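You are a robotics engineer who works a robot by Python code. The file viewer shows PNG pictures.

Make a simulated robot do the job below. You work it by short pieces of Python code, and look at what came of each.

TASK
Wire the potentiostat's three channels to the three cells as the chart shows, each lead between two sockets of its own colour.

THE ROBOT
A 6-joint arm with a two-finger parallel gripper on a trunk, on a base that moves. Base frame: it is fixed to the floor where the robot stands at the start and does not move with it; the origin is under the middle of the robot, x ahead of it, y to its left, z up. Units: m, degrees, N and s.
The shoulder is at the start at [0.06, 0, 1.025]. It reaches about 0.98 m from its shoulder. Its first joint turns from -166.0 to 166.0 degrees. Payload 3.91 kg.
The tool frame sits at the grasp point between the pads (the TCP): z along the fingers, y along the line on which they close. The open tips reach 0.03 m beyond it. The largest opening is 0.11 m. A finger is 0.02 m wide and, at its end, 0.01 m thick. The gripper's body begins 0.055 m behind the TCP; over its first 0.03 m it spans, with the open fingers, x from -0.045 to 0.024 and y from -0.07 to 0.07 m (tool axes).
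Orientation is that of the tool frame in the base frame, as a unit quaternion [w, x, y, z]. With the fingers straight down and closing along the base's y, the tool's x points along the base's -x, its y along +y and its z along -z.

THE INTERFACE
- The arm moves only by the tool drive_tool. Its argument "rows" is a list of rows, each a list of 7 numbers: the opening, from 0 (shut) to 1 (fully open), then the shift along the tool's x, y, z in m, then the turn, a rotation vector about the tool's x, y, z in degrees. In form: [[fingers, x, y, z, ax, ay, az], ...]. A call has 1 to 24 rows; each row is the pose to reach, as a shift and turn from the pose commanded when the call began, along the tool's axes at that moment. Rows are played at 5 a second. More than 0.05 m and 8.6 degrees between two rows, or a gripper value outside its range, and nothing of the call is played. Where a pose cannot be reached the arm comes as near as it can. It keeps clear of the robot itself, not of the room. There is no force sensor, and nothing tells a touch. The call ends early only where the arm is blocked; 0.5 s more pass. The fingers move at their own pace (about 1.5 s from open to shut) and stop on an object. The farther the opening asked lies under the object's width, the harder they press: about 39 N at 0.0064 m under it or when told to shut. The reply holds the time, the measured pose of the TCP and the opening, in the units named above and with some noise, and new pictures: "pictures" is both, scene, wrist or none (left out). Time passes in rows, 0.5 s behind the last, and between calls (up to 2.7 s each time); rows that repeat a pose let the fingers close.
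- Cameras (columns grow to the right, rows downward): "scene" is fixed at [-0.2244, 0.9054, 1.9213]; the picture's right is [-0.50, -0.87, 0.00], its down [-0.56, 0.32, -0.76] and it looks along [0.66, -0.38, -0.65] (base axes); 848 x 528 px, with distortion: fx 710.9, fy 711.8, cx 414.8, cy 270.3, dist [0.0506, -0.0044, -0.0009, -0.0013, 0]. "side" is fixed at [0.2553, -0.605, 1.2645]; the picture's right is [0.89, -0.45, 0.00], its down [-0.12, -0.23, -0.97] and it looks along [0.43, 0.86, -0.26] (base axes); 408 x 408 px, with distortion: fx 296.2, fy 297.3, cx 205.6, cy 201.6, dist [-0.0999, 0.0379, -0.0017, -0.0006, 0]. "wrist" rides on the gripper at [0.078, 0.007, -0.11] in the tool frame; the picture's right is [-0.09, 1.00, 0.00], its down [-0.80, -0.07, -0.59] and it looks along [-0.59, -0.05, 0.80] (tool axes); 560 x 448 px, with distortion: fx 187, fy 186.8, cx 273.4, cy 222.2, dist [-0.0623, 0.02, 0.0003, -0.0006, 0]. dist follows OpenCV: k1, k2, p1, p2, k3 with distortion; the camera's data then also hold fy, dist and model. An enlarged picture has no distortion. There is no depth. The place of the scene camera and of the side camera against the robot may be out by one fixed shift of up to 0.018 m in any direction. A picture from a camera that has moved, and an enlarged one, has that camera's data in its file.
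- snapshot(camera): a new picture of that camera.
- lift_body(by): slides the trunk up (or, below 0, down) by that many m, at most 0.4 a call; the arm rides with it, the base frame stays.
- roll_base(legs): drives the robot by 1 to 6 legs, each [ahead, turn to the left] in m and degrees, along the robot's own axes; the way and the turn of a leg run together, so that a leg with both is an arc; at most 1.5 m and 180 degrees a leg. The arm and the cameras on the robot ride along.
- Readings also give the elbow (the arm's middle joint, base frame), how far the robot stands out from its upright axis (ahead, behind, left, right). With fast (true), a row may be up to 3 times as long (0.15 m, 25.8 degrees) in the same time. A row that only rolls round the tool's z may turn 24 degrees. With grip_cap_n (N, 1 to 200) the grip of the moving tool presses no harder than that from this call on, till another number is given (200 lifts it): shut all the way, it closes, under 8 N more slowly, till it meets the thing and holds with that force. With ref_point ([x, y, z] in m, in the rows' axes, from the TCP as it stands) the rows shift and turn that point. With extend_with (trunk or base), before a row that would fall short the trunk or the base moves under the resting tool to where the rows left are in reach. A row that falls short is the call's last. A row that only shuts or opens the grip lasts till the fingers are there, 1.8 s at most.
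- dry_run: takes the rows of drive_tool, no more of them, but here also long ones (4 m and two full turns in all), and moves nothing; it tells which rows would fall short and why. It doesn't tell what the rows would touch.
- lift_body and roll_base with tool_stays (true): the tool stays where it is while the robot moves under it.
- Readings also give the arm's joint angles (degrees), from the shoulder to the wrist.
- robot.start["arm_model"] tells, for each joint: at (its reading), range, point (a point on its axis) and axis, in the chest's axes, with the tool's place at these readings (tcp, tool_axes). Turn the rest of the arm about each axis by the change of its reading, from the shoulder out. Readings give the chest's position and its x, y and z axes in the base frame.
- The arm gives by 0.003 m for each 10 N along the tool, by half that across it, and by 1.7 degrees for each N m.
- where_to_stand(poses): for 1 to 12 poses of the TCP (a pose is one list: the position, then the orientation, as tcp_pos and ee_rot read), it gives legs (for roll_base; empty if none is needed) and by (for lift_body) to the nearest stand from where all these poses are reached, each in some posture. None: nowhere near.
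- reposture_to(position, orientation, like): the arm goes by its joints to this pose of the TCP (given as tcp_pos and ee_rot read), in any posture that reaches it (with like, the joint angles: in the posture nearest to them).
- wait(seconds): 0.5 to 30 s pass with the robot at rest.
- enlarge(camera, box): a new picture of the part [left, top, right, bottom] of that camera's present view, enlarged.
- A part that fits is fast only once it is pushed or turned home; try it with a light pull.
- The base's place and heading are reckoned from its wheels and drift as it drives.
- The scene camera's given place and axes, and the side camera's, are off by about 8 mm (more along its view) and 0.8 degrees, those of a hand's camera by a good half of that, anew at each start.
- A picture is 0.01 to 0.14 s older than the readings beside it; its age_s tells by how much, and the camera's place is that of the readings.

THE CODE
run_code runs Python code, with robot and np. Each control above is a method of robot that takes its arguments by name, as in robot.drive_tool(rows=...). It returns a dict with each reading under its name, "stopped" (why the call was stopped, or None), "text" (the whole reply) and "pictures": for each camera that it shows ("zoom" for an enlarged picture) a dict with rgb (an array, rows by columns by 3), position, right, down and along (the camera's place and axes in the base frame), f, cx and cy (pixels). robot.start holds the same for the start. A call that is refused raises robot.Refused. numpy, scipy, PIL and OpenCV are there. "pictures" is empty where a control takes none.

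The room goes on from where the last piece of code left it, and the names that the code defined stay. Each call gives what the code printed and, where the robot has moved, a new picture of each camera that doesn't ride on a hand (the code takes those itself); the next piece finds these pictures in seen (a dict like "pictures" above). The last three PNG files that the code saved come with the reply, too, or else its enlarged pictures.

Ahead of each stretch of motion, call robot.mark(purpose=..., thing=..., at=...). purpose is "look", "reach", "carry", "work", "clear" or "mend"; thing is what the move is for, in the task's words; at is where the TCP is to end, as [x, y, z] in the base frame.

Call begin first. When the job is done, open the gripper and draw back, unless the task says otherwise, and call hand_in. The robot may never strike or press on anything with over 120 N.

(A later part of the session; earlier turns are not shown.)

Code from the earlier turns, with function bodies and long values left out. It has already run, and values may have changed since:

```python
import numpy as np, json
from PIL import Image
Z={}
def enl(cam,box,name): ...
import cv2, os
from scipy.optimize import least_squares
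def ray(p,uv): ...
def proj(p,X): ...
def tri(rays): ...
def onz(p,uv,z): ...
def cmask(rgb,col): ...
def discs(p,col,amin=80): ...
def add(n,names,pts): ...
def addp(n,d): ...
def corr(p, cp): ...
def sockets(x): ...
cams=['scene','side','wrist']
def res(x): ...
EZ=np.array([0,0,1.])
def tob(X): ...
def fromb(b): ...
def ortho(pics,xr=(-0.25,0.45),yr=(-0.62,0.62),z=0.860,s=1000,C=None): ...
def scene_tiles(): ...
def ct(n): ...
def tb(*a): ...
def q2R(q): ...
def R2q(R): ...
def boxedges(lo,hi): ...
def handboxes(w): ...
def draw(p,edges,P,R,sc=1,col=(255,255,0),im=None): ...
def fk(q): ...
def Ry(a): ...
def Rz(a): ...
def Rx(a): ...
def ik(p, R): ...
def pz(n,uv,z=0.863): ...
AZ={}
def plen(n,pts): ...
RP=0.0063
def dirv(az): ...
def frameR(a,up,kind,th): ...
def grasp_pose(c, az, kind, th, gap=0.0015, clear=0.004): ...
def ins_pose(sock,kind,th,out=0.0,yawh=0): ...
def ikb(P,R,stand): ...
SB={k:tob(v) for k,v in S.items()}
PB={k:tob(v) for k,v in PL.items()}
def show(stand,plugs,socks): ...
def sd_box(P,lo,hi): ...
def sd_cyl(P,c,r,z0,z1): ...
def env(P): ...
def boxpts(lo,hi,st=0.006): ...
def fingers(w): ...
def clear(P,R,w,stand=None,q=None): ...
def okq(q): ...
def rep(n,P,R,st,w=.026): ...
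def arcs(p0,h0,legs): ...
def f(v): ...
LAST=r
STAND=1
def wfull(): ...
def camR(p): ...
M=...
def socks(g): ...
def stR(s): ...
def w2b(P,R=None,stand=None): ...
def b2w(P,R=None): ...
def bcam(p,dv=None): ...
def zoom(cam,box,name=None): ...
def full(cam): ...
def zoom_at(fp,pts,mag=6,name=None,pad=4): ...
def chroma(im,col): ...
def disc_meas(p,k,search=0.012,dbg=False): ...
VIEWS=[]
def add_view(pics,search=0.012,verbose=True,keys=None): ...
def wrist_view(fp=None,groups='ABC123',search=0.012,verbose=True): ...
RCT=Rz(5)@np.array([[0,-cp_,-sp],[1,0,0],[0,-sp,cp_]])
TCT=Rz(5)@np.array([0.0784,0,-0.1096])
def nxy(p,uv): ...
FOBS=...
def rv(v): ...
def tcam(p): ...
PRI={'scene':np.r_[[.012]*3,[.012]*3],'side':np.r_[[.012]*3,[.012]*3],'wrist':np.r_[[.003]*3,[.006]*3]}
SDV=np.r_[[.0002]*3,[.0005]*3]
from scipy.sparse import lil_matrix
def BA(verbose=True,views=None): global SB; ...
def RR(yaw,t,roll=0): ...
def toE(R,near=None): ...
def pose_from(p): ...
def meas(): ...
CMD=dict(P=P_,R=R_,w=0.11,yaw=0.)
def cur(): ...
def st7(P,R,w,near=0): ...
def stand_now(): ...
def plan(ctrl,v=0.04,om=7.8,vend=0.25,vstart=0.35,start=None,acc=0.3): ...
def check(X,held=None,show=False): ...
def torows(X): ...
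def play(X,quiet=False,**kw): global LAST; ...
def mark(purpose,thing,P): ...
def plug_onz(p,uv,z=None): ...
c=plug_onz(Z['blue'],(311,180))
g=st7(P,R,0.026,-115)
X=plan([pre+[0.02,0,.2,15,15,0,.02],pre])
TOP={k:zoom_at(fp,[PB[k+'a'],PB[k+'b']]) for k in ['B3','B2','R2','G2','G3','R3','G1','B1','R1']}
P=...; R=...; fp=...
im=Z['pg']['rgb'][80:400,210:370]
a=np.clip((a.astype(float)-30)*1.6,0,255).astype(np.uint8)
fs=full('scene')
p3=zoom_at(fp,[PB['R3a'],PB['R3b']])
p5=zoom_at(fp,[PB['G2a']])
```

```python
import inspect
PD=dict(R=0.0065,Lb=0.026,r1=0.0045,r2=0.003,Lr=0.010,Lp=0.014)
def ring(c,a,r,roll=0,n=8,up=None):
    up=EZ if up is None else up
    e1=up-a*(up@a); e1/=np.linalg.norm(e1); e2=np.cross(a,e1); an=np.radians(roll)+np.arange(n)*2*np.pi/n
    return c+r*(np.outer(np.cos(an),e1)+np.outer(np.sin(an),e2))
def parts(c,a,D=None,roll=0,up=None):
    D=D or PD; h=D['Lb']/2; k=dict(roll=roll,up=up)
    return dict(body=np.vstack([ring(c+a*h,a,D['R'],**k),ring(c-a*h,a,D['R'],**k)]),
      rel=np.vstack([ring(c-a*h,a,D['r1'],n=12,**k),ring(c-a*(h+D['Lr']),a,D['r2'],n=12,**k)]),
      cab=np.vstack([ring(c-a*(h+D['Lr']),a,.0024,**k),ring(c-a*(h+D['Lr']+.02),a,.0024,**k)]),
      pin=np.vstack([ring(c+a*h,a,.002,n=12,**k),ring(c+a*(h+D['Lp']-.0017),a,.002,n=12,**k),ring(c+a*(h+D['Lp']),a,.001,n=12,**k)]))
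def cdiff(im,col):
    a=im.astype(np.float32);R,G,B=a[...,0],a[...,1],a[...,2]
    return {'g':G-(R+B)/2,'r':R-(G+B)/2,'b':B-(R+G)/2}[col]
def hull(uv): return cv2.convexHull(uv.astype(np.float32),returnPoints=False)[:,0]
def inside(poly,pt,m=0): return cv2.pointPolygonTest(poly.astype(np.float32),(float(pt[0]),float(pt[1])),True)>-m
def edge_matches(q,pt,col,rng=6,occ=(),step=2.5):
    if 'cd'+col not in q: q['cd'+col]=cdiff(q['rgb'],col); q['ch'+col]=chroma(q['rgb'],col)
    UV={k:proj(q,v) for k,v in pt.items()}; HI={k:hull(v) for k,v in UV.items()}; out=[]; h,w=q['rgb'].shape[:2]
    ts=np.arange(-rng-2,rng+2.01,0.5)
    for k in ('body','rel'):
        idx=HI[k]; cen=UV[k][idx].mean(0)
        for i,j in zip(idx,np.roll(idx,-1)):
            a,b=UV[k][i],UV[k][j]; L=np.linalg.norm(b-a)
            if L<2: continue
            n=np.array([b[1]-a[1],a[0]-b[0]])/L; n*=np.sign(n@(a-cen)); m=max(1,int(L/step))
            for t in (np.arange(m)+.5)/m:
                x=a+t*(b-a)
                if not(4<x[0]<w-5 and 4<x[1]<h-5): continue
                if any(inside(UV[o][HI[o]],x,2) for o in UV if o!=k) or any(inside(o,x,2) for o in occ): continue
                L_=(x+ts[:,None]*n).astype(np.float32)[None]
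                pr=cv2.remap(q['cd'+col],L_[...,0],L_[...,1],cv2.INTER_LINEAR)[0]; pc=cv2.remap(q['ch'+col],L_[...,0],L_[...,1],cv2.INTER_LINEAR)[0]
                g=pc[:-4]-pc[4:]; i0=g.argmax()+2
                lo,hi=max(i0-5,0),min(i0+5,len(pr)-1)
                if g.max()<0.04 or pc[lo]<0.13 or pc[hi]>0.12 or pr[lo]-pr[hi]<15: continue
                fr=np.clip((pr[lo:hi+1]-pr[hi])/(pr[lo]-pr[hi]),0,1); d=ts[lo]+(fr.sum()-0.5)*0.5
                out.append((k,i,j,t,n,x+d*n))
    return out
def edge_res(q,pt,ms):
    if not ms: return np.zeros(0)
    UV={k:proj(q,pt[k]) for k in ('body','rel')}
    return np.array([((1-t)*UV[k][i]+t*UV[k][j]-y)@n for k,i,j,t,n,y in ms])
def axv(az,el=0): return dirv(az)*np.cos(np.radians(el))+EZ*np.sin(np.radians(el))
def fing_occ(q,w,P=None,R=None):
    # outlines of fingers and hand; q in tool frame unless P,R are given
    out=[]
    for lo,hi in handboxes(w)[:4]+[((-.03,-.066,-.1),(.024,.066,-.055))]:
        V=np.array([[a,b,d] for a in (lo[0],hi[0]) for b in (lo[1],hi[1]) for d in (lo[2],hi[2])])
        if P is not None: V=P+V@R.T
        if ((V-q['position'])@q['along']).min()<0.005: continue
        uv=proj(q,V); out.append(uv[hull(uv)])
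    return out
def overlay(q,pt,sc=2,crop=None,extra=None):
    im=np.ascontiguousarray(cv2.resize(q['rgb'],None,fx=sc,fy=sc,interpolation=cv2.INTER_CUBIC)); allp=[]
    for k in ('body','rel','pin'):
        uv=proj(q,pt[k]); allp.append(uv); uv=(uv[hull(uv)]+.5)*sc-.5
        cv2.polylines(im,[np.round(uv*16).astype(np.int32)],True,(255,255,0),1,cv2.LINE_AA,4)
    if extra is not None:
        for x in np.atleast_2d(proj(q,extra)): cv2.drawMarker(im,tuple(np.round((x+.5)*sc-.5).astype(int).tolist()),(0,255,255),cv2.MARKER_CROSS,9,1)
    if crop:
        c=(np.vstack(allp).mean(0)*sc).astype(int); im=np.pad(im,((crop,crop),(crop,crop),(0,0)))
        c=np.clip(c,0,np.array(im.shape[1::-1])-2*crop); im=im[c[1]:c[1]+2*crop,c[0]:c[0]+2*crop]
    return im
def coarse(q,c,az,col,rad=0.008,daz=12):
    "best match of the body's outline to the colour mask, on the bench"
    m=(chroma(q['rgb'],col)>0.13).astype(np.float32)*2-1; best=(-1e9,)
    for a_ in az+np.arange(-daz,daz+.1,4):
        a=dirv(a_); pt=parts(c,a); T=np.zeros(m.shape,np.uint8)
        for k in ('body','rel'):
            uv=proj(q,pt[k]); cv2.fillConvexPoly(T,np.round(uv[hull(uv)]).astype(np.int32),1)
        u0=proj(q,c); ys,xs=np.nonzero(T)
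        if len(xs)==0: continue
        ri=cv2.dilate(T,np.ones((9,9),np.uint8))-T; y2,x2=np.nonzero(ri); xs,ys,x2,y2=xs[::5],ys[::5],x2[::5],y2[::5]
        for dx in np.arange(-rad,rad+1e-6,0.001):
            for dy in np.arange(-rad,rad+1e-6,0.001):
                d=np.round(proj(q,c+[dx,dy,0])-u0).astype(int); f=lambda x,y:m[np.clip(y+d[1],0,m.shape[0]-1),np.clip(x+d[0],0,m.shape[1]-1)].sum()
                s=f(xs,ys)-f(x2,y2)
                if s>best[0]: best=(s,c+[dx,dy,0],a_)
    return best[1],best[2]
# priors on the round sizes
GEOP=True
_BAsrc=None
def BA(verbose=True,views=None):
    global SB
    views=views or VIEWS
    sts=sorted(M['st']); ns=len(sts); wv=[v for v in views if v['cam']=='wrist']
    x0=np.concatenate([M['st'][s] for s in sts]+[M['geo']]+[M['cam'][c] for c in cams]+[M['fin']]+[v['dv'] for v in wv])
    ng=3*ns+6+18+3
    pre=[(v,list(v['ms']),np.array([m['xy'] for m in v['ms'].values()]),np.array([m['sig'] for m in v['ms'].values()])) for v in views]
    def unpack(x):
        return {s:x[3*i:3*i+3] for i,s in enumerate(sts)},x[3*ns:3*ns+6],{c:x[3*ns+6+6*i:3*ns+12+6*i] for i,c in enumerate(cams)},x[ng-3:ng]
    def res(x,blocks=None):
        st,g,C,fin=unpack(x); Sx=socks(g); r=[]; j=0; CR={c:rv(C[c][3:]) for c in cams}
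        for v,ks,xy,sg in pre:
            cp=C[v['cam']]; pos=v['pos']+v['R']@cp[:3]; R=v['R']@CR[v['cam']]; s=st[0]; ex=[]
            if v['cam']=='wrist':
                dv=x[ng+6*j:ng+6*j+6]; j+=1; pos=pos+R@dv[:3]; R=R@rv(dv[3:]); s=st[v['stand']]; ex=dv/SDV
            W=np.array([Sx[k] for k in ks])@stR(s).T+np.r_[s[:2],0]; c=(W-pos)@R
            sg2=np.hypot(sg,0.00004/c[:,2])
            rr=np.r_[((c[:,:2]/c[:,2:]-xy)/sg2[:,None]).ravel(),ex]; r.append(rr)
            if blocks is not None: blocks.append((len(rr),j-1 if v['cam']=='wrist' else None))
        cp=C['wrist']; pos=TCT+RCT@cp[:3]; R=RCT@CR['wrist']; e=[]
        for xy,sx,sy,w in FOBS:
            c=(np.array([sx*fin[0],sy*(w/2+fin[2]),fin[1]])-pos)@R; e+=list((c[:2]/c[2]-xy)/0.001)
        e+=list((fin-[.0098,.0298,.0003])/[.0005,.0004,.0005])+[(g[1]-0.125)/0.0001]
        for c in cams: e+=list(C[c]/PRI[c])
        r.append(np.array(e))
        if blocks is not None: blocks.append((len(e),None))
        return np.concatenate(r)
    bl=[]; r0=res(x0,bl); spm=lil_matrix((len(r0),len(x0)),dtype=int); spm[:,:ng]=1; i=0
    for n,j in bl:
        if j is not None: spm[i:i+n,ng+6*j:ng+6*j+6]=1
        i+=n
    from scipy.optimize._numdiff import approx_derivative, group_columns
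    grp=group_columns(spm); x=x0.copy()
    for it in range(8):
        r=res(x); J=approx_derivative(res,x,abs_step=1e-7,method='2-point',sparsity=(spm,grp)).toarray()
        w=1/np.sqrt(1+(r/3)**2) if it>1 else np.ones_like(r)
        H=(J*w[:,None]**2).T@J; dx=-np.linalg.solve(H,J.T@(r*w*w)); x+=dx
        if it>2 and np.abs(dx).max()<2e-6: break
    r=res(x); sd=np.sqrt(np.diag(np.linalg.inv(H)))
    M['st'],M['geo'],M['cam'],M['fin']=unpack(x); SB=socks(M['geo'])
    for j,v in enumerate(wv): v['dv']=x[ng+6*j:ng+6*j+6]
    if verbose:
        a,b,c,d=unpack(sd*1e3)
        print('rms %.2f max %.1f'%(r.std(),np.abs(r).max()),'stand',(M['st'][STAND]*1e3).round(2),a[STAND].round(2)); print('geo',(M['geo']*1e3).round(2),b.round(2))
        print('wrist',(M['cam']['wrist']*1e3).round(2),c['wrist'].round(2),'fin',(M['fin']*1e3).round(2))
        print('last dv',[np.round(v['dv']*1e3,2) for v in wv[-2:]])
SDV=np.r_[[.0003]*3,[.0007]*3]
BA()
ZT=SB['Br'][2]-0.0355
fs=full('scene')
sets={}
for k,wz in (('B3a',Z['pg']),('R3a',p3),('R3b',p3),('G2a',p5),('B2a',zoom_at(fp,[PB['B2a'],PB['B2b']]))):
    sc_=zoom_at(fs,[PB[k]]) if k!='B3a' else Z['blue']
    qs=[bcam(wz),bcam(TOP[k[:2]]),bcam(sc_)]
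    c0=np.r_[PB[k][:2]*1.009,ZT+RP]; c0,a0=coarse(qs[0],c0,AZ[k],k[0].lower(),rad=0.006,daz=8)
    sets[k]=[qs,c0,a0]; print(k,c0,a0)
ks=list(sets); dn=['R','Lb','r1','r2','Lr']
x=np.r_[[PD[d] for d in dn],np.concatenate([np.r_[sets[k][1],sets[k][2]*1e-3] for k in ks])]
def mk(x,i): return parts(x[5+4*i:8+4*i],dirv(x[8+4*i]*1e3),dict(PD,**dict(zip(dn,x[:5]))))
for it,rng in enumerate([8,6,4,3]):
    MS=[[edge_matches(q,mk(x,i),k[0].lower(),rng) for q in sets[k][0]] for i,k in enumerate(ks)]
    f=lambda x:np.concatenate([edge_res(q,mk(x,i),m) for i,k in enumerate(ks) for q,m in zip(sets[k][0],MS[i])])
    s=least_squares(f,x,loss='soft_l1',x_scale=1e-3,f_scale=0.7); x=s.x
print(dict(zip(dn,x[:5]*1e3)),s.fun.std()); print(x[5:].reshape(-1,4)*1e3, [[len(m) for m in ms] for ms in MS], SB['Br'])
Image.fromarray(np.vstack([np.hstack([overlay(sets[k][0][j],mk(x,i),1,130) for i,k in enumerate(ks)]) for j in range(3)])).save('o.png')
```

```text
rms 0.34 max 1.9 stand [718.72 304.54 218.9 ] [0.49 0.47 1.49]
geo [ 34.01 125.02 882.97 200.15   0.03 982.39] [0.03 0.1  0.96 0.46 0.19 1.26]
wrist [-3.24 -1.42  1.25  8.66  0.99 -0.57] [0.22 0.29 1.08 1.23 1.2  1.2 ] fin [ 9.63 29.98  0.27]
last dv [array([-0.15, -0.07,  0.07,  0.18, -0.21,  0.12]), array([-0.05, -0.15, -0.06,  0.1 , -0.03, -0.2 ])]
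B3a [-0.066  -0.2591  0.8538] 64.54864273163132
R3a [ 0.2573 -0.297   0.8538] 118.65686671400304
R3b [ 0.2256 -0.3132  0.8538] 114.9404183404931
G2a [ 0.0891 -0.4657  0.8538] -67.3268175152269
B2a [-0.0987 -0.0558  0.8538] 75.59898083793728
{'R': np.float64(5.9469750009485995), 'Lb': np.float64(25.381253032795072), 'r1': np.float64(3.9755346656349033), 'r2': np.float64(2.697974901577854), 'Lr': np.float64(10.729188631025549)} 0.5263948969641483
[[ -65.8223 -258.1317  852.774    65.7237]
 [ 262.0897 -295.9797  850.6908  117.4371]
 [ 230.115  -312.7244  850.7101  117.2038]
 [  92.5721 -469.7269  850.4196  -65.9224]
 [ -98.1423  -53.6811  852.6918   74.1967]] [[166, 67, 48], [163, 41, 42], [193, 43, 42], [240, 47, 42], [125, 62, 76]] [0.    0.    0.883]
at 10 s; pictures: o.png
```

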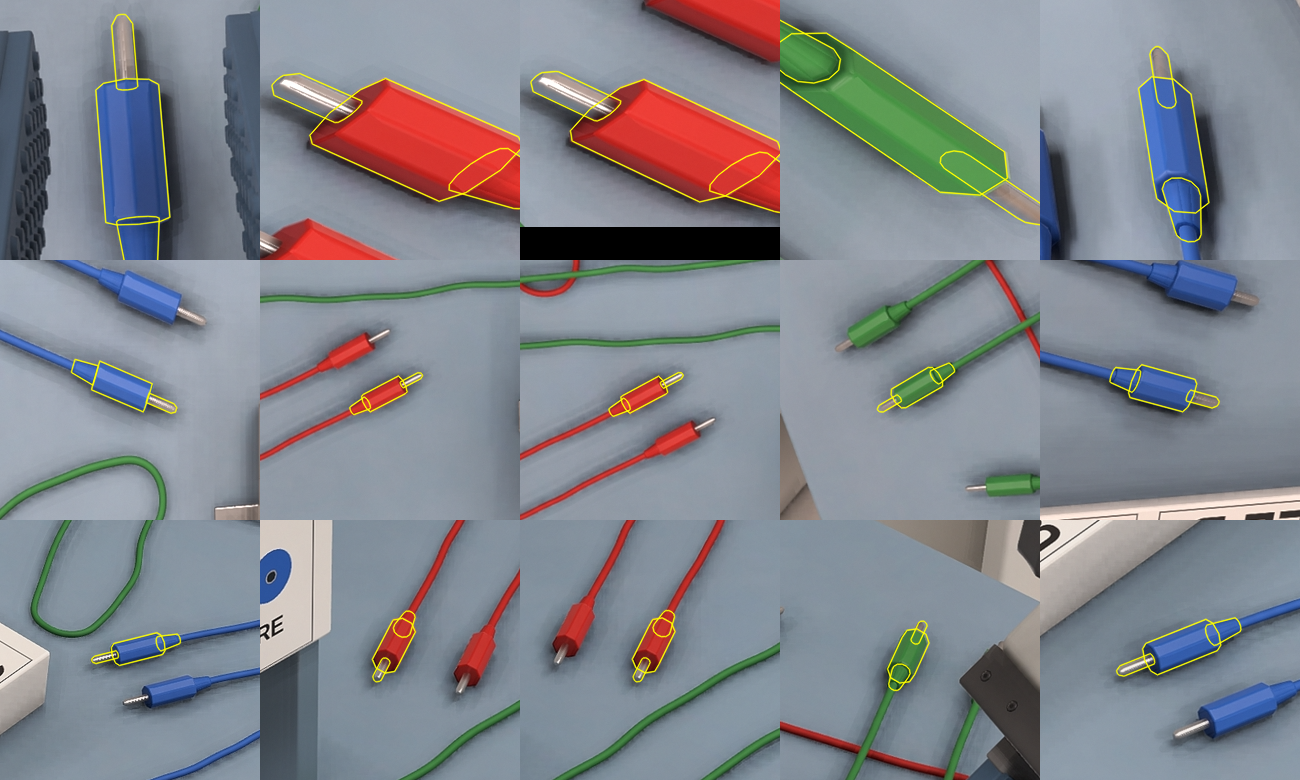

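```python
PD.update(R=0.006,Lb=0.0256,r1=0.004,r2=0.0027,Lr=0.0106); RP=0.006
def fit_table(q,c,az,col,occ=(),rad=0.006,daz=8,z=None):
    c=np.r_[c[:2],M['zp'] if z is None else z]
    if rad: c,az=coarse(q,c,az,col,rad,daz)
    x=np.r_[c[:2],az*1e-3]; g=lambda x:parts(np.r_[x[:2],c[2]],dirv(x[2]*1e3))
    for rng in (7,5,3):
        ms=edge_matches(q,g(x),col,rng,occ)
        if len(ms)<12: return None
        s=least_squares(lambda x:edge_res(q,g(x),ms),x,loss='soft_l1',x_scale=1e-3,f_scale=0.7); x=s.x
    return np.r_[x[:2],c[2]],x[2]*1e3,len(ms),float(s.fun.std())
M['zp']=0.8525; M['pts']={}
def add_plug(view,p,k,sig=0.6,occ=()):
    q=bcam(p,view['dv'] if view['cam']=='wrist' else None); r=fit_table(q,PB[k],AZ[k],k[0].lower(),occ)
    if r is None or r[3]>1.0 or r[2]<28: print(k,'skip',r); return
    uv=proj(q,r[0]); view['ms']['p'+k]=dict(xy=nxy(p,uv),sig=sig/p['f']); M['pts'].setdefault('p'+k,r[0][:2].copy())
    if view['cam']=='wrist': AZ[k]=r[1]
    return r
for k in PB: PB[k]=np.r_[PB[k][:2]*1.009,M['zp']]
vs,vt,vn=VIEWS[0],VIEWS[3],VIEWS[4]
for k in PB:
    sc_=Z['blue'] if k[:2]=='B3' else (Z['right'] if k[:2] in('G2','R2','G3') else zoom_at(fs,[PB[k]])); sc_['stand']=0
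    a=add_plug(vs,sc_,k); b=add_plug(vt,TOP[k[:2]],k,0.7) if k[1]!='1' else None
    c=add_plug(vn,Z['pg'] if k=='B3a' else zoom_at(fp,[PB[k]]),k,1.0) if k in('B3a','B2a','B2b','R3a','R3b','G2a','G3b') else None
    print(k,[None if r is None else (r[0][:2]*1e3).round(1).tolist()+[round(r[1],1)] for r in (a,b,c)])
def BA(verbose=True,views=None):
    global SB,ZT
    views=views or VIEWS
    sts=sorted(M['st']); ns=len(sts); wv=[v for v in views if v['cam']=='wrist']; pk=list(M['pts'])
    x0=np.concatenate([M['st'][s] for s in sts]+[M['geo']]+[M['cam'][c] for c in cams]+[M['fin'],[M['zp']]]+[M['pts'][k] for k in pk]+[v['dv'] for v in wv])
    n0=3*ns+6+18+3; ng=n0+1+2*len(pk)
    pre=[(v,list(v['ms']),np.array([m['xy'] for m in v['ms'].values()]),np.array([m['sig'] for m in v['ms'].values()])) for v in views]
    def unpack(x):
        return {s:x[3*i:3*i+3] for i,s in enumerate(sts)},x[3*ns:3*ns+6],{c:x[3*ns+6+6*i:3*ns+12+6*i] for i,c in enumerate(cams)},x[n0-3:n0]
    def res(x,blocks=None):
        st,g,C,fin=unpack(x); Sx=socks(g); r=[]; j=0; CR={c:rv(C[c][3:]) for c in cams}
        for i,k in enumerate(pk): Sx[k]=np.r_[x[n0+1+2*i:n0+3+2*i],x[n0]]
        for v,ks,xy,sg in pre:
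            cp=C[v['cam']]; pos=v['pos']+v['R']@cp[:3]; R=v['R']@CR[v['cam']]; s=st[0]; ex=[]
            if v['cam']=='wrist':
                dv=x[ng+6*j:ng+6*j+6]; j+=1; pos=pos+R@dv[:3]; R=R@rv(dv[3:]); s=st[v['stand']]; ex=dv/SDV
            W=np.array([Sx[k] for k in ks])@stR(s).T+np.r_[s[:2],0]; c=(W-pos)@R
            sg2=np.hypot(sg,0.00004/c[:,2])
            rr=np.r_[((c[:,:2]/c[:,2:]-xy)/sg2[:,None]).ravel(),ex]; r.append(rr)
            if blocks is not None: blocks.append((len(rr),j-1 if v['cam']=='wrist' else None))
        cp=C['wrist']; pos=TCT+RCT@cp[:3]; R=RCT@CR['wrist']; e=[]
        for xy,sx,sy,w in FOBS:
            c=(np.array([sx*fin[0],sy*(w/2+fin[2]),fin[1]])-pos)@R; e+=list((c[:2]/c[2]-xy)/0.001)
        e+=list((fin-[.0098,.0298,.0003])/[.0005,.0004,.0005])+[(g[1]-0.125)/0.0001]
        for c in cams: e+=list(C[c]/PRI[c])
        r.append(np.array(e))
        if blocks is not None: blocks.append((len(e),None))
        return np.concatenate(r)
    bl=[]; r0=res(x0,bl); spm=lil_matrix((len(r0),len(x0)),dtype=int); spm[:,:ng]=1; i=0
    for n,j in bl:
        if j is not None: spm[i:i+n,ng+6*j:ng+6*j+6]=1
        i+=n
    from scipy.optimize._numdiff import approx_derivative, group_columns
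    grp=group_columns(spm); x=x0.copy()
    for it in range(8):
        r=res(x); J=approx_derivative(res,x,abs_step=1e-7,method='2-point',sparsity=(spm,grp)).toarray()
        w=1/np.sqrt(1+(r/2.5)**2) if it>1 else np.ones_like(r)
        H=(J*w[:,None]**2).T@J; dx=-np.linalg.solve(H,J.T@(r*w*w)); x+=dx
        if it>2 and np.abs(dx).max()<5e-6: break
    r=res(x); sd=np.sqrt(np.diag(np.linalg.inv(H)))
    M['st'],M['geo'],M['cam'],M['fin']=unpack(x); SB=socks(M['geo']); M['zp']=x[n0]; ZT=M['zp']-RP
    for i,k in enumerate(pk): M['pts'][k]=x[n0+1+2*i:n0+3+2*i]
    for j,v in enumerate(wv): v['dv']=x[ng+6*j:ng+6*j+6]
    if verbose:
        a,b,c,d=unpack(sd*1e3)
        print('rms %.2f max %.1f'%(r.std(),np.abs(r).max()),'stand',(M['st'][STAND]*1e3).round(2),a[STAND].round(2),'zp %.2f %.2f'%(x[n0]*1e3,sd[n0]*1e3)); print('geo',(M['geo']*1e3).round(2),b.round(2))
        print('wrist',(M['cam']['wrist']*1e3).round(2),c['wrist'].round(2),'fin',(M['fin']*1e3).round(2))
        print('last dv',[np.round(v['dv']*1e3,2) for v in wv[-2:]])
BA()
for k in PB:
    if 'p'+k in M['pts']: PB[k]=np.r_[M['pts']['p'+k],M['zp']]
Image.fromarray(Z['pg']['rgb']).save('o.png')
```

```text
B1a [[114.6, 459.1, np.float64(63.7)], None, None]
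B1b [[81.7, 473.6, np.float64(64.6)], None, None]
B2a [[-98.0, -53.8, np.float64(74.2)], [-98.0, -53.6, np.float64(74.1)], [-98.3, -53.4, np.float64(74.3)]]
B2b [[-132.7, -43.9, np.float64(74.1)], [-132.5, -43.8, np.float64(74.1)], [-133.1, -43.3, np.float64(74.1)]]
B3a [[-65.3, -257.7, np.float64(65.7)], [-65.7, -257.9, np.float64(66.0)], [-65.8, -258.0, np.float64(65.7)]]
B3b [[-98.1, -243.0, np.float64(65.7)], [-98.4, -243.2, np.float64(65.8)], None]
G1a [[128.7, 322.2, np.float64(23.5)], None, None]
G1b [[115.3, 350.3, np.float64(20.6)], None, None]
G2a skip (array([ 0.0912, -0.4659,  0.8525]), np.float64(-66.54714566062333), 26, 0.33117964075328443)
G2a [None, [91.2, -467.7, np.float64(-66.2)], [90.9, -467.7, np.float64(-65.9)]]
G2b skip (array([ 0.0577, -0.4802,  0.8525]), np.float64(-66.43731257822384), 25, 0.45251368155604543)
G2b [None, [57.5, -482.0, np.float64(-66.1)], None]
G3a [[189.7, -431.7, np.float64(-92.6)], [189.6, -432.7, np.float64(-93.2)], None]
G3b [[152.5, -430.7, np.float64(-89.1)], [152.2, -431.8, np.float64(-89.2)], [151.8, -432.2, np.float64(-89.4)]]
R1a [[-3.9, 464.5, np.float64(77.3)], None, None]
R1b [[-38.9, 472.2, np.float64(78.5)], None, None]
R2a [[-73.6, -446.6, np.float64(-162.2)], [-74.3, -447.7, np.float64(-162.3)], None]
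R2b [[-85.0, -412.5, np.float64(-161.9)], [-85.6, -413.4, np.float64(-162.2)], None]
R3a [[260.7, -295.1, np.float64(117.4)], [261.2, -296.2, np.float64(117.6)], [259.3, -295.9, np.float64(117.8)]]
R3b [[228.6, -311.7, np.float64(117.5)], [229.1, -312.8, np.float64(117.7)], [227.6, -312.5, np.float64(117.3)]]
rms 0.40 max 1.8 stand [718.45 304.68 219.17] [0.47 0.41 1.24] zp 852.01 0.97
geo [ 34.01 125.03 882.48 199.94  -0.05 981.71] [0.03 0.09 0.96 0.19 0.1  1.01]
wrist [-3.6  -1.25  2.56 10.77  3.15 -0.87] [0.15 0.27 1.   0.89 0.7  1.05] fin [ 9.55 30.02 -0.15]
last dv [array([-0.24, -0.05,  0.25, -0.07, -0.75,  0.53]), array([-0.19, -0.18, -0.05,  0.49,  0.09, -1.13])]
at 10 s; pictures: o.png
```

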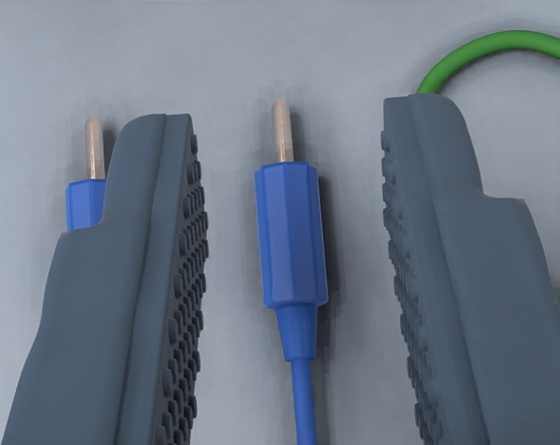

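```python
def crop(im,c,h=20,sc=10):
    a=im[c[1]-h:c[1]+h,c[0]-h:c[0]+h]; a=cv2.resize(a,None,fx=sc,fy=sc,interpolation=cv2.INTER_CUBIC)
    a=np.ascontiguousarray(a)
    for i in range(0,2*h,5):
        a[i*sc+sc//2,::6]=(255,255,0); a[::6,i*sc+sc//2]=(255,255,0)
        cv2.putText(a,str(c[0]-h+i),(i*sc+6,12),0,0.35,(255,255,255),1); cv2.putText(a,str(c[1]-h+i),(0,i*sc+18),0,0.35,(255,255,255),1)
    return a
Image.fromarray(np.vstack([np.hstack([crop(Z['pg']['rgb'],(190,120)),crop(Z['pg']['rgb'],(385,105))]),np.hstack([crop(Z['f1a']['rgb'],(365,80)),crop(Z['f1b']['rgb'],(115,50))])])).save('o.png')
q=tcam(Z['pg']); f_=M['fin']
print(proj(q,np.array([[f_[0],s*(0.0128+f_[2]),f_[1]] for s in(-1,1)])), Z['pg']['f'])
```

```text
[[194.6856 112.8584]
 [378.4478  98.5551]] 1099.6
at 10 s; pictures: o.png
```

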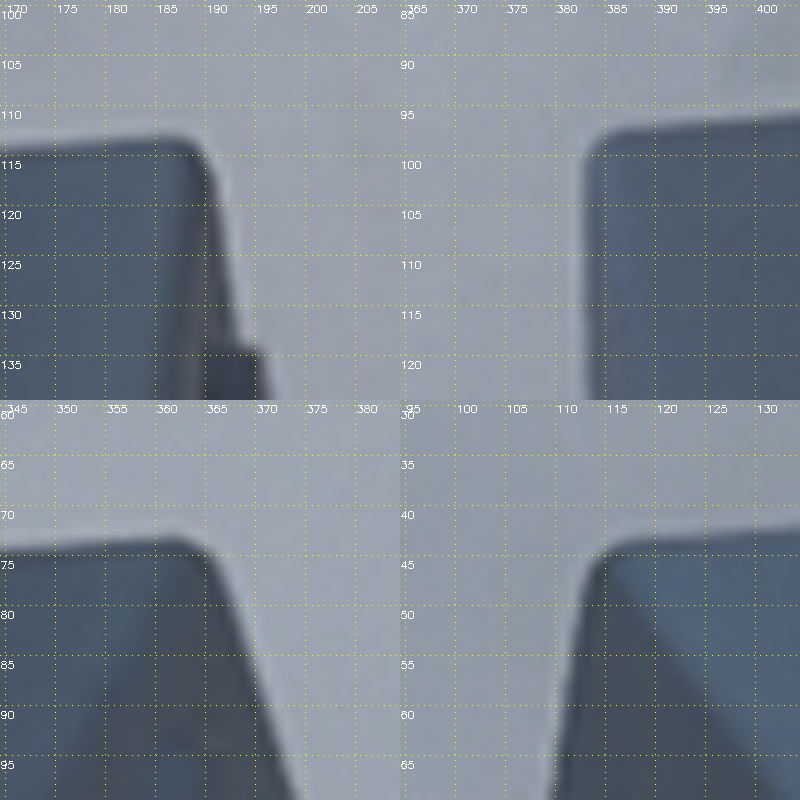

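```python
FOBS[0]=(nxy(Z['f1a'],(365.6,72.8)),1,-1,.11); FOBS[2]=(nxy(Z['f1b'],(113.5,43.4)),1,1,.11)
FOBS+= [(nxy(Z['pg'],(190.2,112.6)),1,-1,.0259),(nxy(Z['pg'],(382.8,97.8)),1,1,.0259)]
BA()
q=bcam(Z['pg']); r=fit_table(q,PB['B3a'],AZ['B3a'],'b',rad=0.003,daz=0); print(r)
P,R,fp=meas(); print(P,toE(R,-115),cur())
```

```text
rms 0.41 max 1.8 stand [718.25 304.43 219.04] [0.45 0.39 1.23] zp 853.28 0.62
geo [ 34.01 125.03 883.75 199.92  -0.03 983.05] [0.03 0.09 0.6  0.19 0.1  0.62]
wrist [-3.64 -1.14  1.15 10.34  3.13 -0.69] [0.13 0.27 0.54 0.85 0.7  1.04] fin [ 9.67 30.08  0.36]
last dv [array([-0.36,  0.05,  0.28, -0.31, -0.9 ,  0.47]), array([-0.36, -0.21, -0.02,  0.67,  0.04, -1.22])]
(array([-0.0654, -0.2583,  0.8533]), np.float64(65.70087113094883), 163, 0.32832136266857215)
[-0.0724 -0.2781  0.9223] [-115.0953  -44.9398    0.0421] [  -0.0743   -0.2739    0.9244 -114.959   -45.        0.        0.026 ]
at 10 s; pictures: none, as the robot has not moved
```

```python
def sync(dv=None):
    fp=full('wrist'); P,R=pose_from(fp); CMD['P'],CMD['R']=P,R; return fp
def grasp_pose(c,az,kind,th,gap=0.0013,clear=0.004):
    a=dirv(az); R=frameR(a,EZ,kind,th); s,co=np.sin(np.radians(th)),np.cos(np.radians(th))
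    tipc=np.array(c)+a*(0.0128-clear-0.01*co)+EZ*(gap+0.01*s-RP)
    return tipc-0.03*R[:,2],R
def do_grasp(c,az,kind,th,thing,**kw):
    P,R=grasp_pose(c,az,kind,th,**kw); g=st7(P,R,CMD['w'],CMD['yaw']); x0=cur()
    mid=g.copy(); mid[2]=g[2]+0.5*(x0[2]-g[2])
    X=plan([mid,g],v=0.018,vend=0.2,vstart=0.4); cl=g.copy(); cl[6]=0
    X=np.vstack([X,cl]); mark('reach',thing,g)
    r=play(X,pictures='wrist'); return g,r
fp=sync()
c,az=r[0],r[1]
g,rr=do_grasp(c,az,'C',45,'blue lead')
print('reply pic',w2b(pose_from(rr['pictures']['wrist'])[0])-g[:3])
P,R,fp=meas(); print('snap',(P-g[:3])*1e3,toE(R,-115)-g[3:6])
HZ=[232,160,325,234]
p=zoom('wrist',[226,165,330,248],'h')
q=bcam(p); r2=fit_table(q,c,az,'b',occ=fing_occ(q,0.011,P,R),rad=0); print(r2,c,az)
Image.fromarray(overlay(q,parts(r2[0],dirv(r2[1])))).save('o.png')
```

```text
t 12.6 err mm [1.26 1.45 1.24] w 0.0097 q [15.5, 25.0, 0.0, 140.0, 84.0, 44.4, 21.3] chest z 1.0252
NOTE ["joints allow a turn about the tool's z of: [150.0, -190.0]"]
reply pic [0.0005 0.0021 0.0016]
snap [0.4851 2.1215 1.5983] [ 0.3557  0.0501 -0.0373]
(array([-0.0651, -0.2561,  0.8533]), np.float64(65.36002450305938), 49, 0.6324305881721749) [-0.0654 -0.2583  0.8533] 65.70087113094883
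at 13 s; pictures: scene, side, h.png, o.png
```

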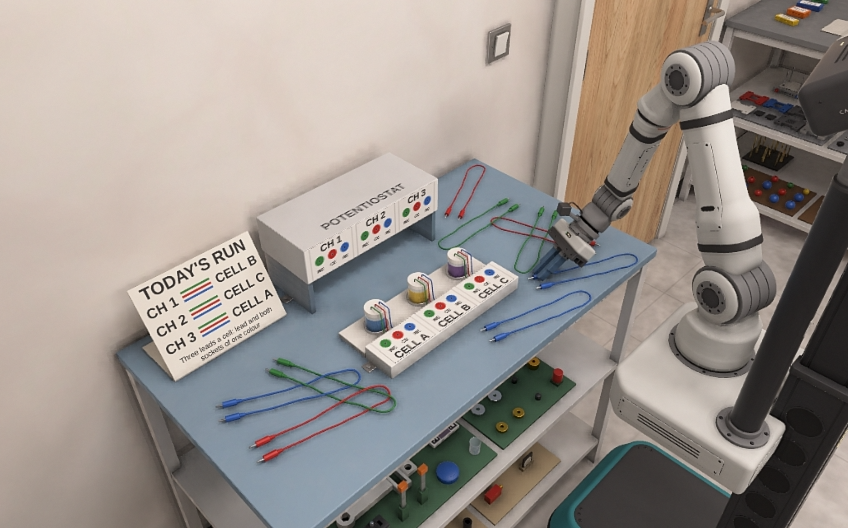

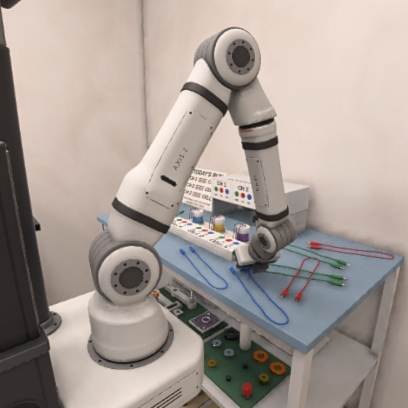

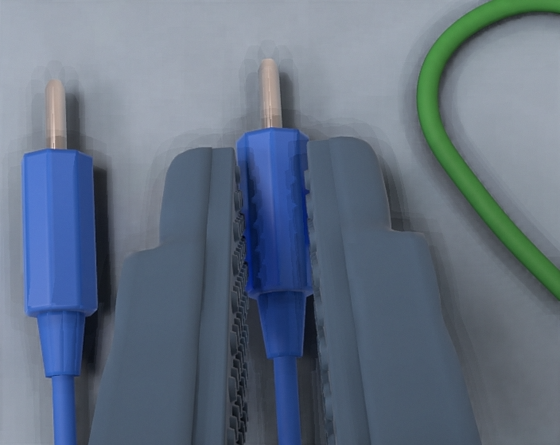

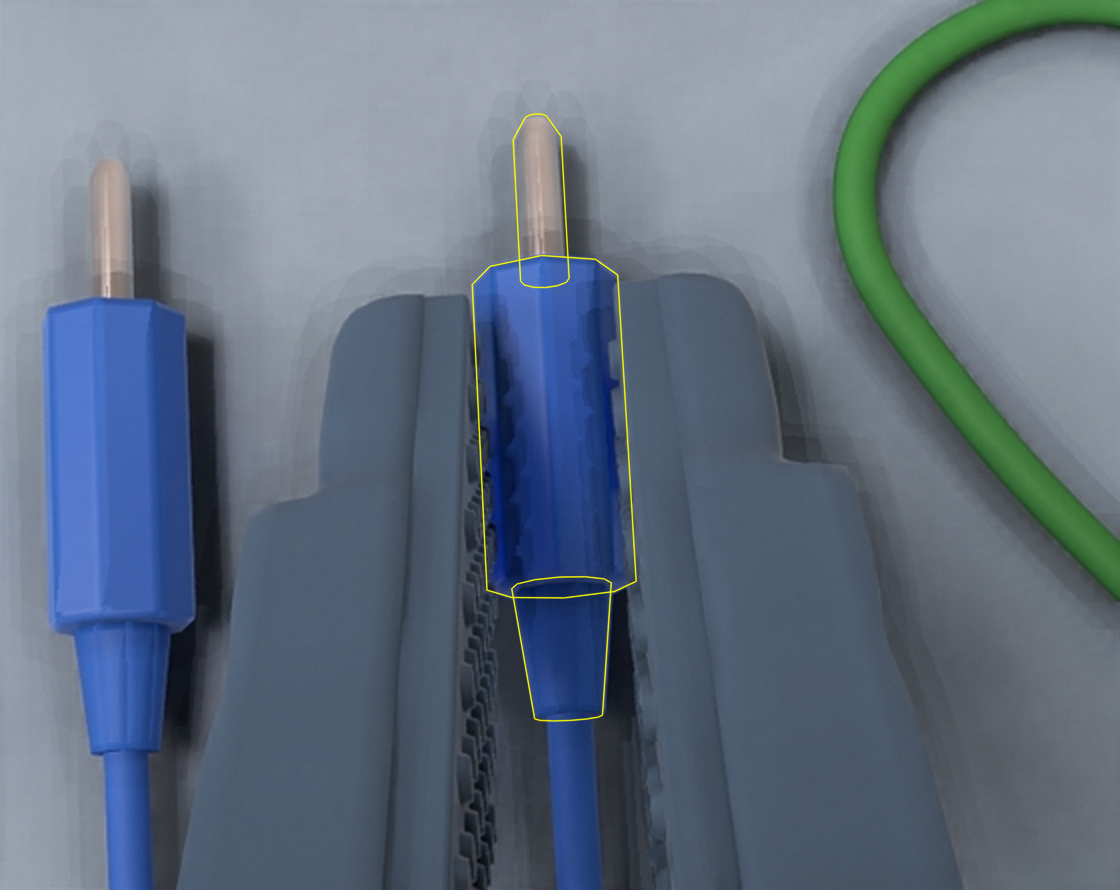

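```python
print(fit_table(q,PB['B3b'],AZ['B3b'],'b',rad=0.004,daz=0),M['pts']['pB3b'])
v=wrist_view(fp)
for k in ['B3b','B2a','B2b','R3a','R3b','G2a','G3b']:
    r_=add_plug(v,p if k=='B3b' else zoom_at(fp,[PB[k]]),k,1.0)
    if r_: print(k,((r_[0][:2]-M['pts']['p'+k])*1e3).round(2))
BA()
print(LAST['text'])
```

```text
(array([-0.098 , -0.2421,  0.8533]), np.float64(65.88917101837168), 187, 0.32037084562559714) [-0.0982 -0.243 ]
Cg(0.7,1.9 r11.7 n63) Cr(0.7,1.7 r11.6 n120) Cb(0.7,1.5 r11.6 n120)
B3b [0.19 0.91]
B2a [-0.06  2.04]
B2b [-0.31  2.22]
Traceback (most recent call last):
  File "code29", line 5, in <module>
    r_=add_plug(v,p if k=='B3b' else zoom_at(fp,[PB[k]]),k,1.0)
  File "code25", line 14, in add_plug
    q=bcam(p,view['dv'] if view['cam']=='wrist' else None); r=fit_table(q,PB[k],AZ[k],k[0].lower(),occ)
                                                              ~~~~~~~~~^^^^^^^^^^^^^^^^^^^^^^^^^^^^^^^^
  File "code25", line 5, in fit_table
    if rad: c,az=coarse(q,c,az,col,rad,daz)
                 ~~~~~~^^^^^^^^^^^^^^^^^^^^
  File "code24", line 81, in coarse
    return best[1],best[2]
           ~~~~^^^
IndexError: tuple index out of range
at 13 s; pictures: 112_zoom.png, 113_zoom.png, 114_zoom.png
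```

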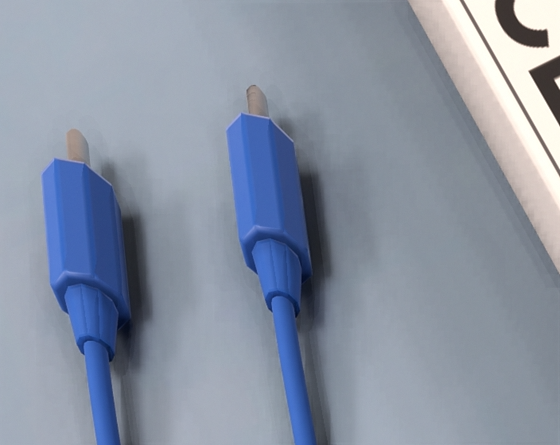

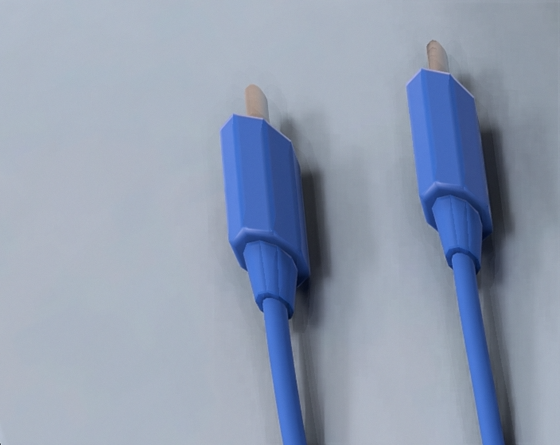

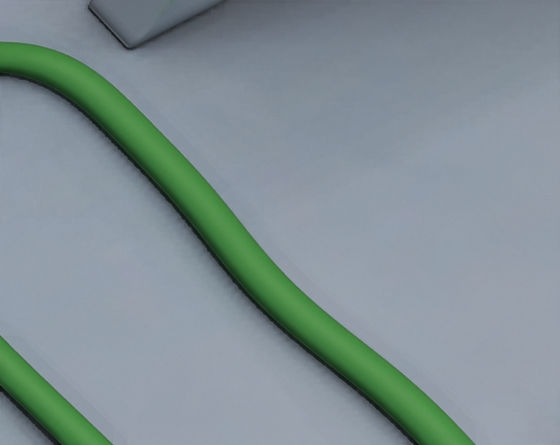

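```python
SDV=np.r_[[.0006]*3,[.0015]*3]
def coarse_safe(q,c):
    uv=proj(q,c); h,w=q['rgb'].shape[:2]; return 10<uv[0]<w-10 and 10<uv[1]<h-10
_add_plug=add_plug
def add_plug(view,p,k,sig=0.6,occ=()):
    if not coarse_safe(bcam(p),PB[k]): return None
    return _add_plug(view,p,k,sig,occ)
for k in ['G2a','G3b','G3a']:
    r_=add_plug(v,zoom_at(fp,[PB[k]]),k,1.0)
    if r_: print(k,((r_[0][:2]-M['pts']['p'+k])*1e3).round(2))
BA()
for vv in VIEWS[2:]: print((vv['dv']*1e3).round(2))
def true_pose(v):
    p=dict(cam='wrist',stand=v['stand'],position=v['pos'],right=v['R'][:,0],down=v['R'][:,1],along=v['R'][:,2]); q=bcam(p,v['dv']); t=tcam(p)
    R=camR(q)@camR(t).T; return q['position']-R@t['position'],R
Pt,Rt=true_pose(v); print('true-target',(Pt-g[:3])*1e3,toE(Rt,-115)-g[3:6])
Pp,Rp=true_pose(VIEWS[4]); print('moved',(Pt-Pp)*1e3,'asked',(g[:3]-w2b(pose_from(Z['pg'])[0]))*1e3)
q=bcam(Z['h'],v['dv']); print(fit_table(q,c,az,'b',occ=fing_occ(q,0.011,Pt,Rt),rad=0),M['pts']['pB3a'])
r3=fit_table(q,PB['B3b'],AZ['B3b'],'b',rad=0.003,daz=0)
Image.fromarray(overlay(q,parts(r3[0],dirv(r3[1])),3)[150:1200,:500]).save('o.png')
```

```text
rms 0.35 max 1.8 stand [718.33 304.52 218.75] [0.59 0.5  1.52] zp 854.25 0.69
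geo [ 34.   125.   884.67 199.88  -0.05 983.8 ] [0.03 0.09 0.68 0.2  0.1  0.7 ]
wrist [-3.77 -0.98  0.77 10.38  3.89 -0.13] [0.17 0.3  0.55 1.15 0.95 1.17] fin [ 9.68 29.87  0.41]
last dv [array([-0.37, -0.59, -0.2 ,  1.52, -0.4 , -1.68]), array([-0.09,  0.24,  0.26, -0.02,  0.58,  0.24])]
[-0.05  0.12 -0.12 -0.47  0.26 -0.54]
[-0.47  0.13  0.32 -0.54 -1.1   0.57]
[-0.37 -0.59 -0.2   1.52 -0.4  -1.68]
[-0.09  0.24  0.26 -0.02  0.58  0.24]
true-target [0.3446 1.8633 1.311 ] [ 0.354   0.054  -0.0071]
moved [ -0.6782   3.1142 -44.5202] asked [ -1.0192   2.1072 -45.4849]
(array([-0.0654, -0.2568,  0.8543]), np.float64(65.39504724443015), 47, 0.5103658162609853) [-0.0654 -0.2577]
at 13 s; pictures: o.png
```

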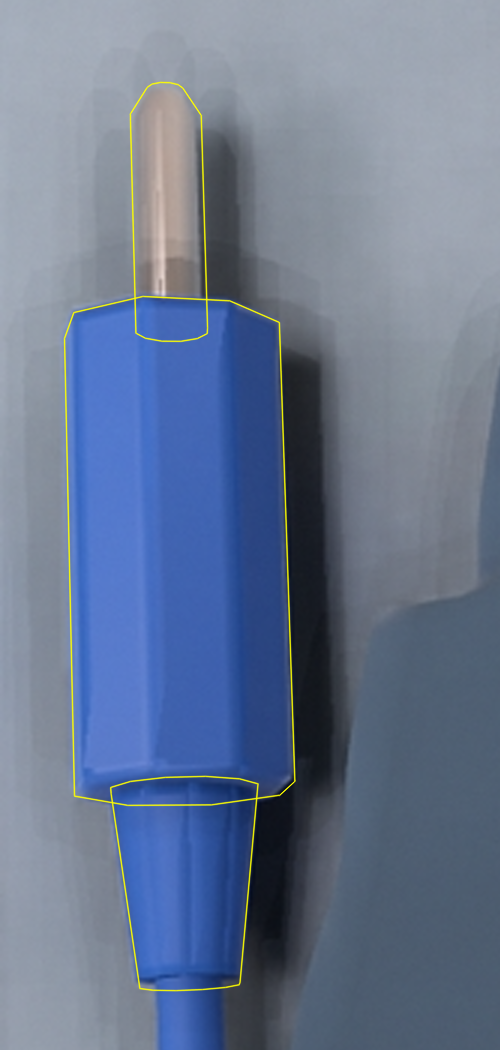

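```python
PD['Lp']=0.0139
TIP=PD['Lb']/2+PD['Lp']
rf=fit_table(q,c,az,'b',occ=fing_occ(q,0.011,Pt,Rt),rad=0)
H=dict(c=Rt.T@(rf[0]-Pt),a=Rt.T@dirv(rf[1]),up=Rt.T@EZ,col='b',kind='C',th=45); print(H)
H0=dict(H)
def axis_of(k): return -EZ if k[0] in 'ABC' else np.array([1.,0,0])
def sock_pose(k,d,yawh=0,H_=None):
    h=H_ or H; ax=axis_of(k); R=RR(yawh,90-h['th']) if h['kind']=='C' else Rx(yawh)@RR(0,h['th'])
    a=R@h['a']; w=np.cross(a,ax); R=rv(w/max(np.linalg.norm(w),1e-9)*np.arcsin(np.linalg.norm(w)))@R
    return SB[k]-ax*d-R@(h['c']+h['a']*TIP),R
def heldpts(): return np.vstack([v for k,v in parts(H['c'],H['a'],up=H['up']).items() if k!='cab'])
sync()
x0=cur(); hov=st7(*sock_pose('Cb',0.007,-15),0,-15); print(x0,hov)
ctrl=[x0+[0,0,.05,0,0,0,0],[-0.07,-0.24,1.02,-85,-10,0,0],[-0.04,-0.16,1.03,-30,35,0,0],hov+[0,0,.04,0,0,0,0],hov]
X=plan(ctrl); check(X,heldpts(),show=True); print(robot.dry_run(rows=torows(X[:24]))['text'])
```

```text
{'c': array([-0.0035,  0.    ,  0.0304]), 'a': array([0.7077, 0.0115, 0.7064]), 'up': array([ 0.7064, -0.0001, -0.7078]), 'col': 'b', 'kind': 'C', 'th': 45}
[  -0.0729   -0.274     0.8785 -113.9266  -44.9499   -0.0373    0.    ] [ -0.0231  -0.1526   0.9374 -15.0003  45.0541  -0.6598   0.    ]
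[  -0.073   -0.274    0.892 -113.563  -44.513   -0.037    0.   ] [ 15.  23.   0. 140.  81.  44.  25.]
[  -0.073   -0.271    0.917 -111.063  -41.558   -0.034    0.   ] [ 14.  18.   0. 138.  72.  44.  35.]
[  -0.072   -0.265    0.942 -106.278  -36.035   -0.029    0.   ] [ 10.  14.   0. 135.  58.  43.  48.]
[  -0.071   -0.258    0.96  -101.165  -30.288   -0.023    0.   ] [  7.  11.   0. 132.  46.  44.  59.]
[ -0.07   -0.252   0.974 -95.975 -24.612  -0.019   0.   ] [  3.  10.   0. 129.  36.  46.  67.]
[ -0.068  -0.245   0.986 -90.7   -19.012  -0.014   0.   ] [ -1.   9.   0. 126.  26.  47.  74.]
[ -0.067  -0.238   0.995 -85.332 -13.502  -0.011   0.   ] [ -4.   8.   0. 124.  18.  49.  79.]
[ -0.065  -0.231   1.003 -79.856  -8.099  -0.008   0.   ] [ -8.   8.   0. 122.  11.  50.  82.]
[ -0.062  -0.223   1.01  -74.273  -2.805  -0.006   0.   ] [-12.   8.   0. 121.   4.  52.  85.]
[ -0.06   -0.216   1.015 -68.598   2.388  -0.007   0.   ] [-15.   8.   0. 120.  -3.  52.  87.]
[ -0.057  -0.208   1.019 -62.84    7.491  -0.013   0.   ] [-19.   8.   0. 119.  -9.  52.  88.]
[ -0.054  -0.2     1.021 -57.01   12.509  -0.024   0.   ] [-22.   8.   0. 120. -16.  51.  90.]
[ -0.051  -0.192   1.022 -51.114  17.448  -0.044   0.   ] [-25.   8.   0. 120. -22.  50.  91.]
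[ -0.047  -0.184   1.021 -45.157  22.312  -0.075   0.   ] [-28.   8.   0. 122. -29.  48.  93.]
[ -0.043  -0.176   1.018 -39.145  27.102  -0.123   0.   ] [-30.   8.   0. 123. -37.  45.  96.]
[ -0.039  -0.169   1.013 -33.079  31.817  -0.197   0.   ] [-32.   8.   0. 125. -46.  42. 100.]
[ -0.034  -0.162   1.004 -26.959  36.452  -0.308   0.   ] [-34.   9.   0. 128. -57.  39. 106.]
[ -0.029  -0.157   0.989 -20.965  40.856  -0.457   0.   ] [-35.  11.   0. 131. -71.  35. 116.]
[ -0.025  -0.154   0.966 -16.567  43.978  -0.599   0.   ] [-35.  14.   0. 134. -87.  34. 128.]
[ -0.023  -0.153   0.947 -15.16   44.946  -0.653   0.   ] [-35.  16.   0. 135. -95.  34. 137.]
[ -0.023  -0.153   0.937 -15.     45.054  -0.66    0.   ] [-35.  18.   0. 135. -98.  34. 140.]
rows 21 maxstep [ 4.  5.  0.  3. 15.  4. 13.] min|q6| 34.0 maxq4 140.0 end [-35.  18.   0. 135. -98.  34. 140.]
{'fing': (0.0156, 'table', 0), 'body': (0.0516, 'table', 0), 'arm': (0.1252, 'table', 0), 'held': (0.007, 'block', 20)}
every row is in reach
at 13 s; pictures: scene, side
```

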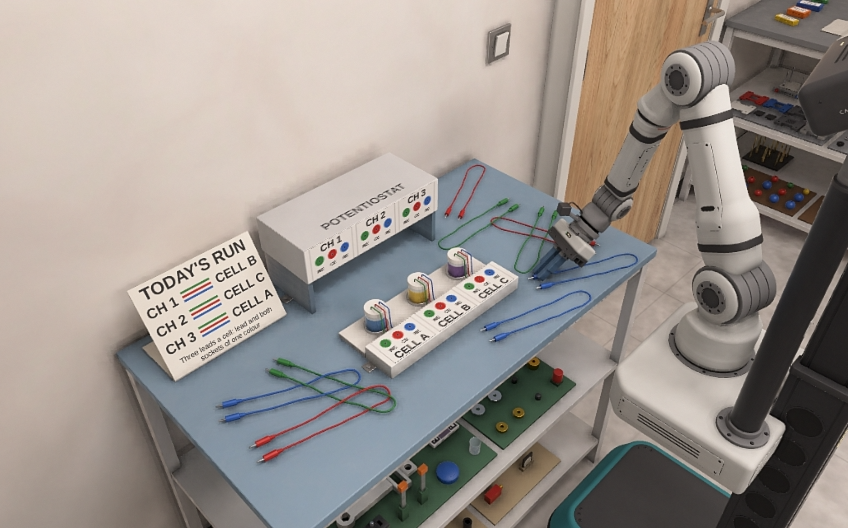

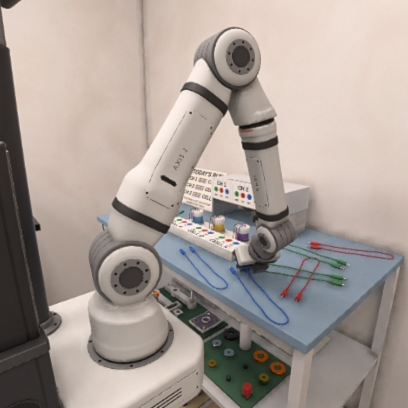

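```python
H['a'][1]=0; H['a']/=np.linalg.norm(H['a'])
hov=st7(*sock_pose('Cb',0.010,-15),0,-15)
ctrl=[x0+[0,0,.05,0,0,0,0],[-0.07,-0.24,0.99,-85,-10,0,0],[-0.04,-0.16,1.0,-30,35,0,0],hov+[0,0,.03,0,0,0,0],hov]
X=plan(ctrl); check(X,heldpts())
mark('carry','blue lead',sock_pose('Cb',-PD['Lp'],-15)[0])
play(X)
P,R,fp=meas(); print('snap',(P-hov[:3])*1e3,toE(R,-15)-hov[3:6])
Image.fromarray(fp['rgb']).resize((1120,896),Image.LANCZOS).save('w.png')
v=wrist_view(fp)
p=zoom('wrist',[226,145,330,228],'h')
Image.fromarray(overlay(tcam(p),parts(H['c'],H['a'],up=H['up']))).save('o.png')
fs=full('scene');fd=full('side')
a=zoom_at(fs,[SB['Cb']+[0,0,.02]]);b=zoom_at(fd,[SB['Cb']+[0,0,.02]])
pt=parts(P+R@H['c'],R@H['a'],up=R@H['up'])
Image.fromarray(np.hstack([overlay(bcam(a),pt,2,300),overlay(bcam(b),pt,2,300)])).save('o2.png')
```

```text
rows 21 maxstep [ 4.  4.  0.  3. 13.  3. 12.] min|q6| 33.0 maxq4 140.0 end [-34.  17.   0. 136. -98.  33. 140.]
{'fing': (0.0154, 'table', 0), 'body': (0.0514, 'table', 0), 'arm': (0.125, 'table', 0), 'held': (0.01, 'block', 20)}
t 17.3 err mm [-1.28  0.86 -1.27] w 0.0097 q [-34.6, 17.2, 0.0, 135.5, -98.0, 33.7, 140.3] chest z 1.0253
NOTE ["joints allow a turn about the tool's z of: [30.0, -310.0]"]
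snap [-1.8535  0.6307 -1.0657] [-0.3676  0.1139  0.1123]
Br(1.7,0.2 r11.6 n120) Bb(1.6,-0.1 r11.6 n120) Cg(1.4,-0.5 r11.6 n120) Cr(1.2,-0.6 r11.6 n120) Cb(1.1,-0.8 r11.6 n120) 1g(0.7,-1.5 r11.5 n91) 1r(0.6,-1.4 r11.6 n120) 1b(0.6,-1.3 r11.6 n120) 2g(0.5,-1.2 r11.6 n120)
at 17 s; pictures: scene, side, h.png, o.png, o2.png
```

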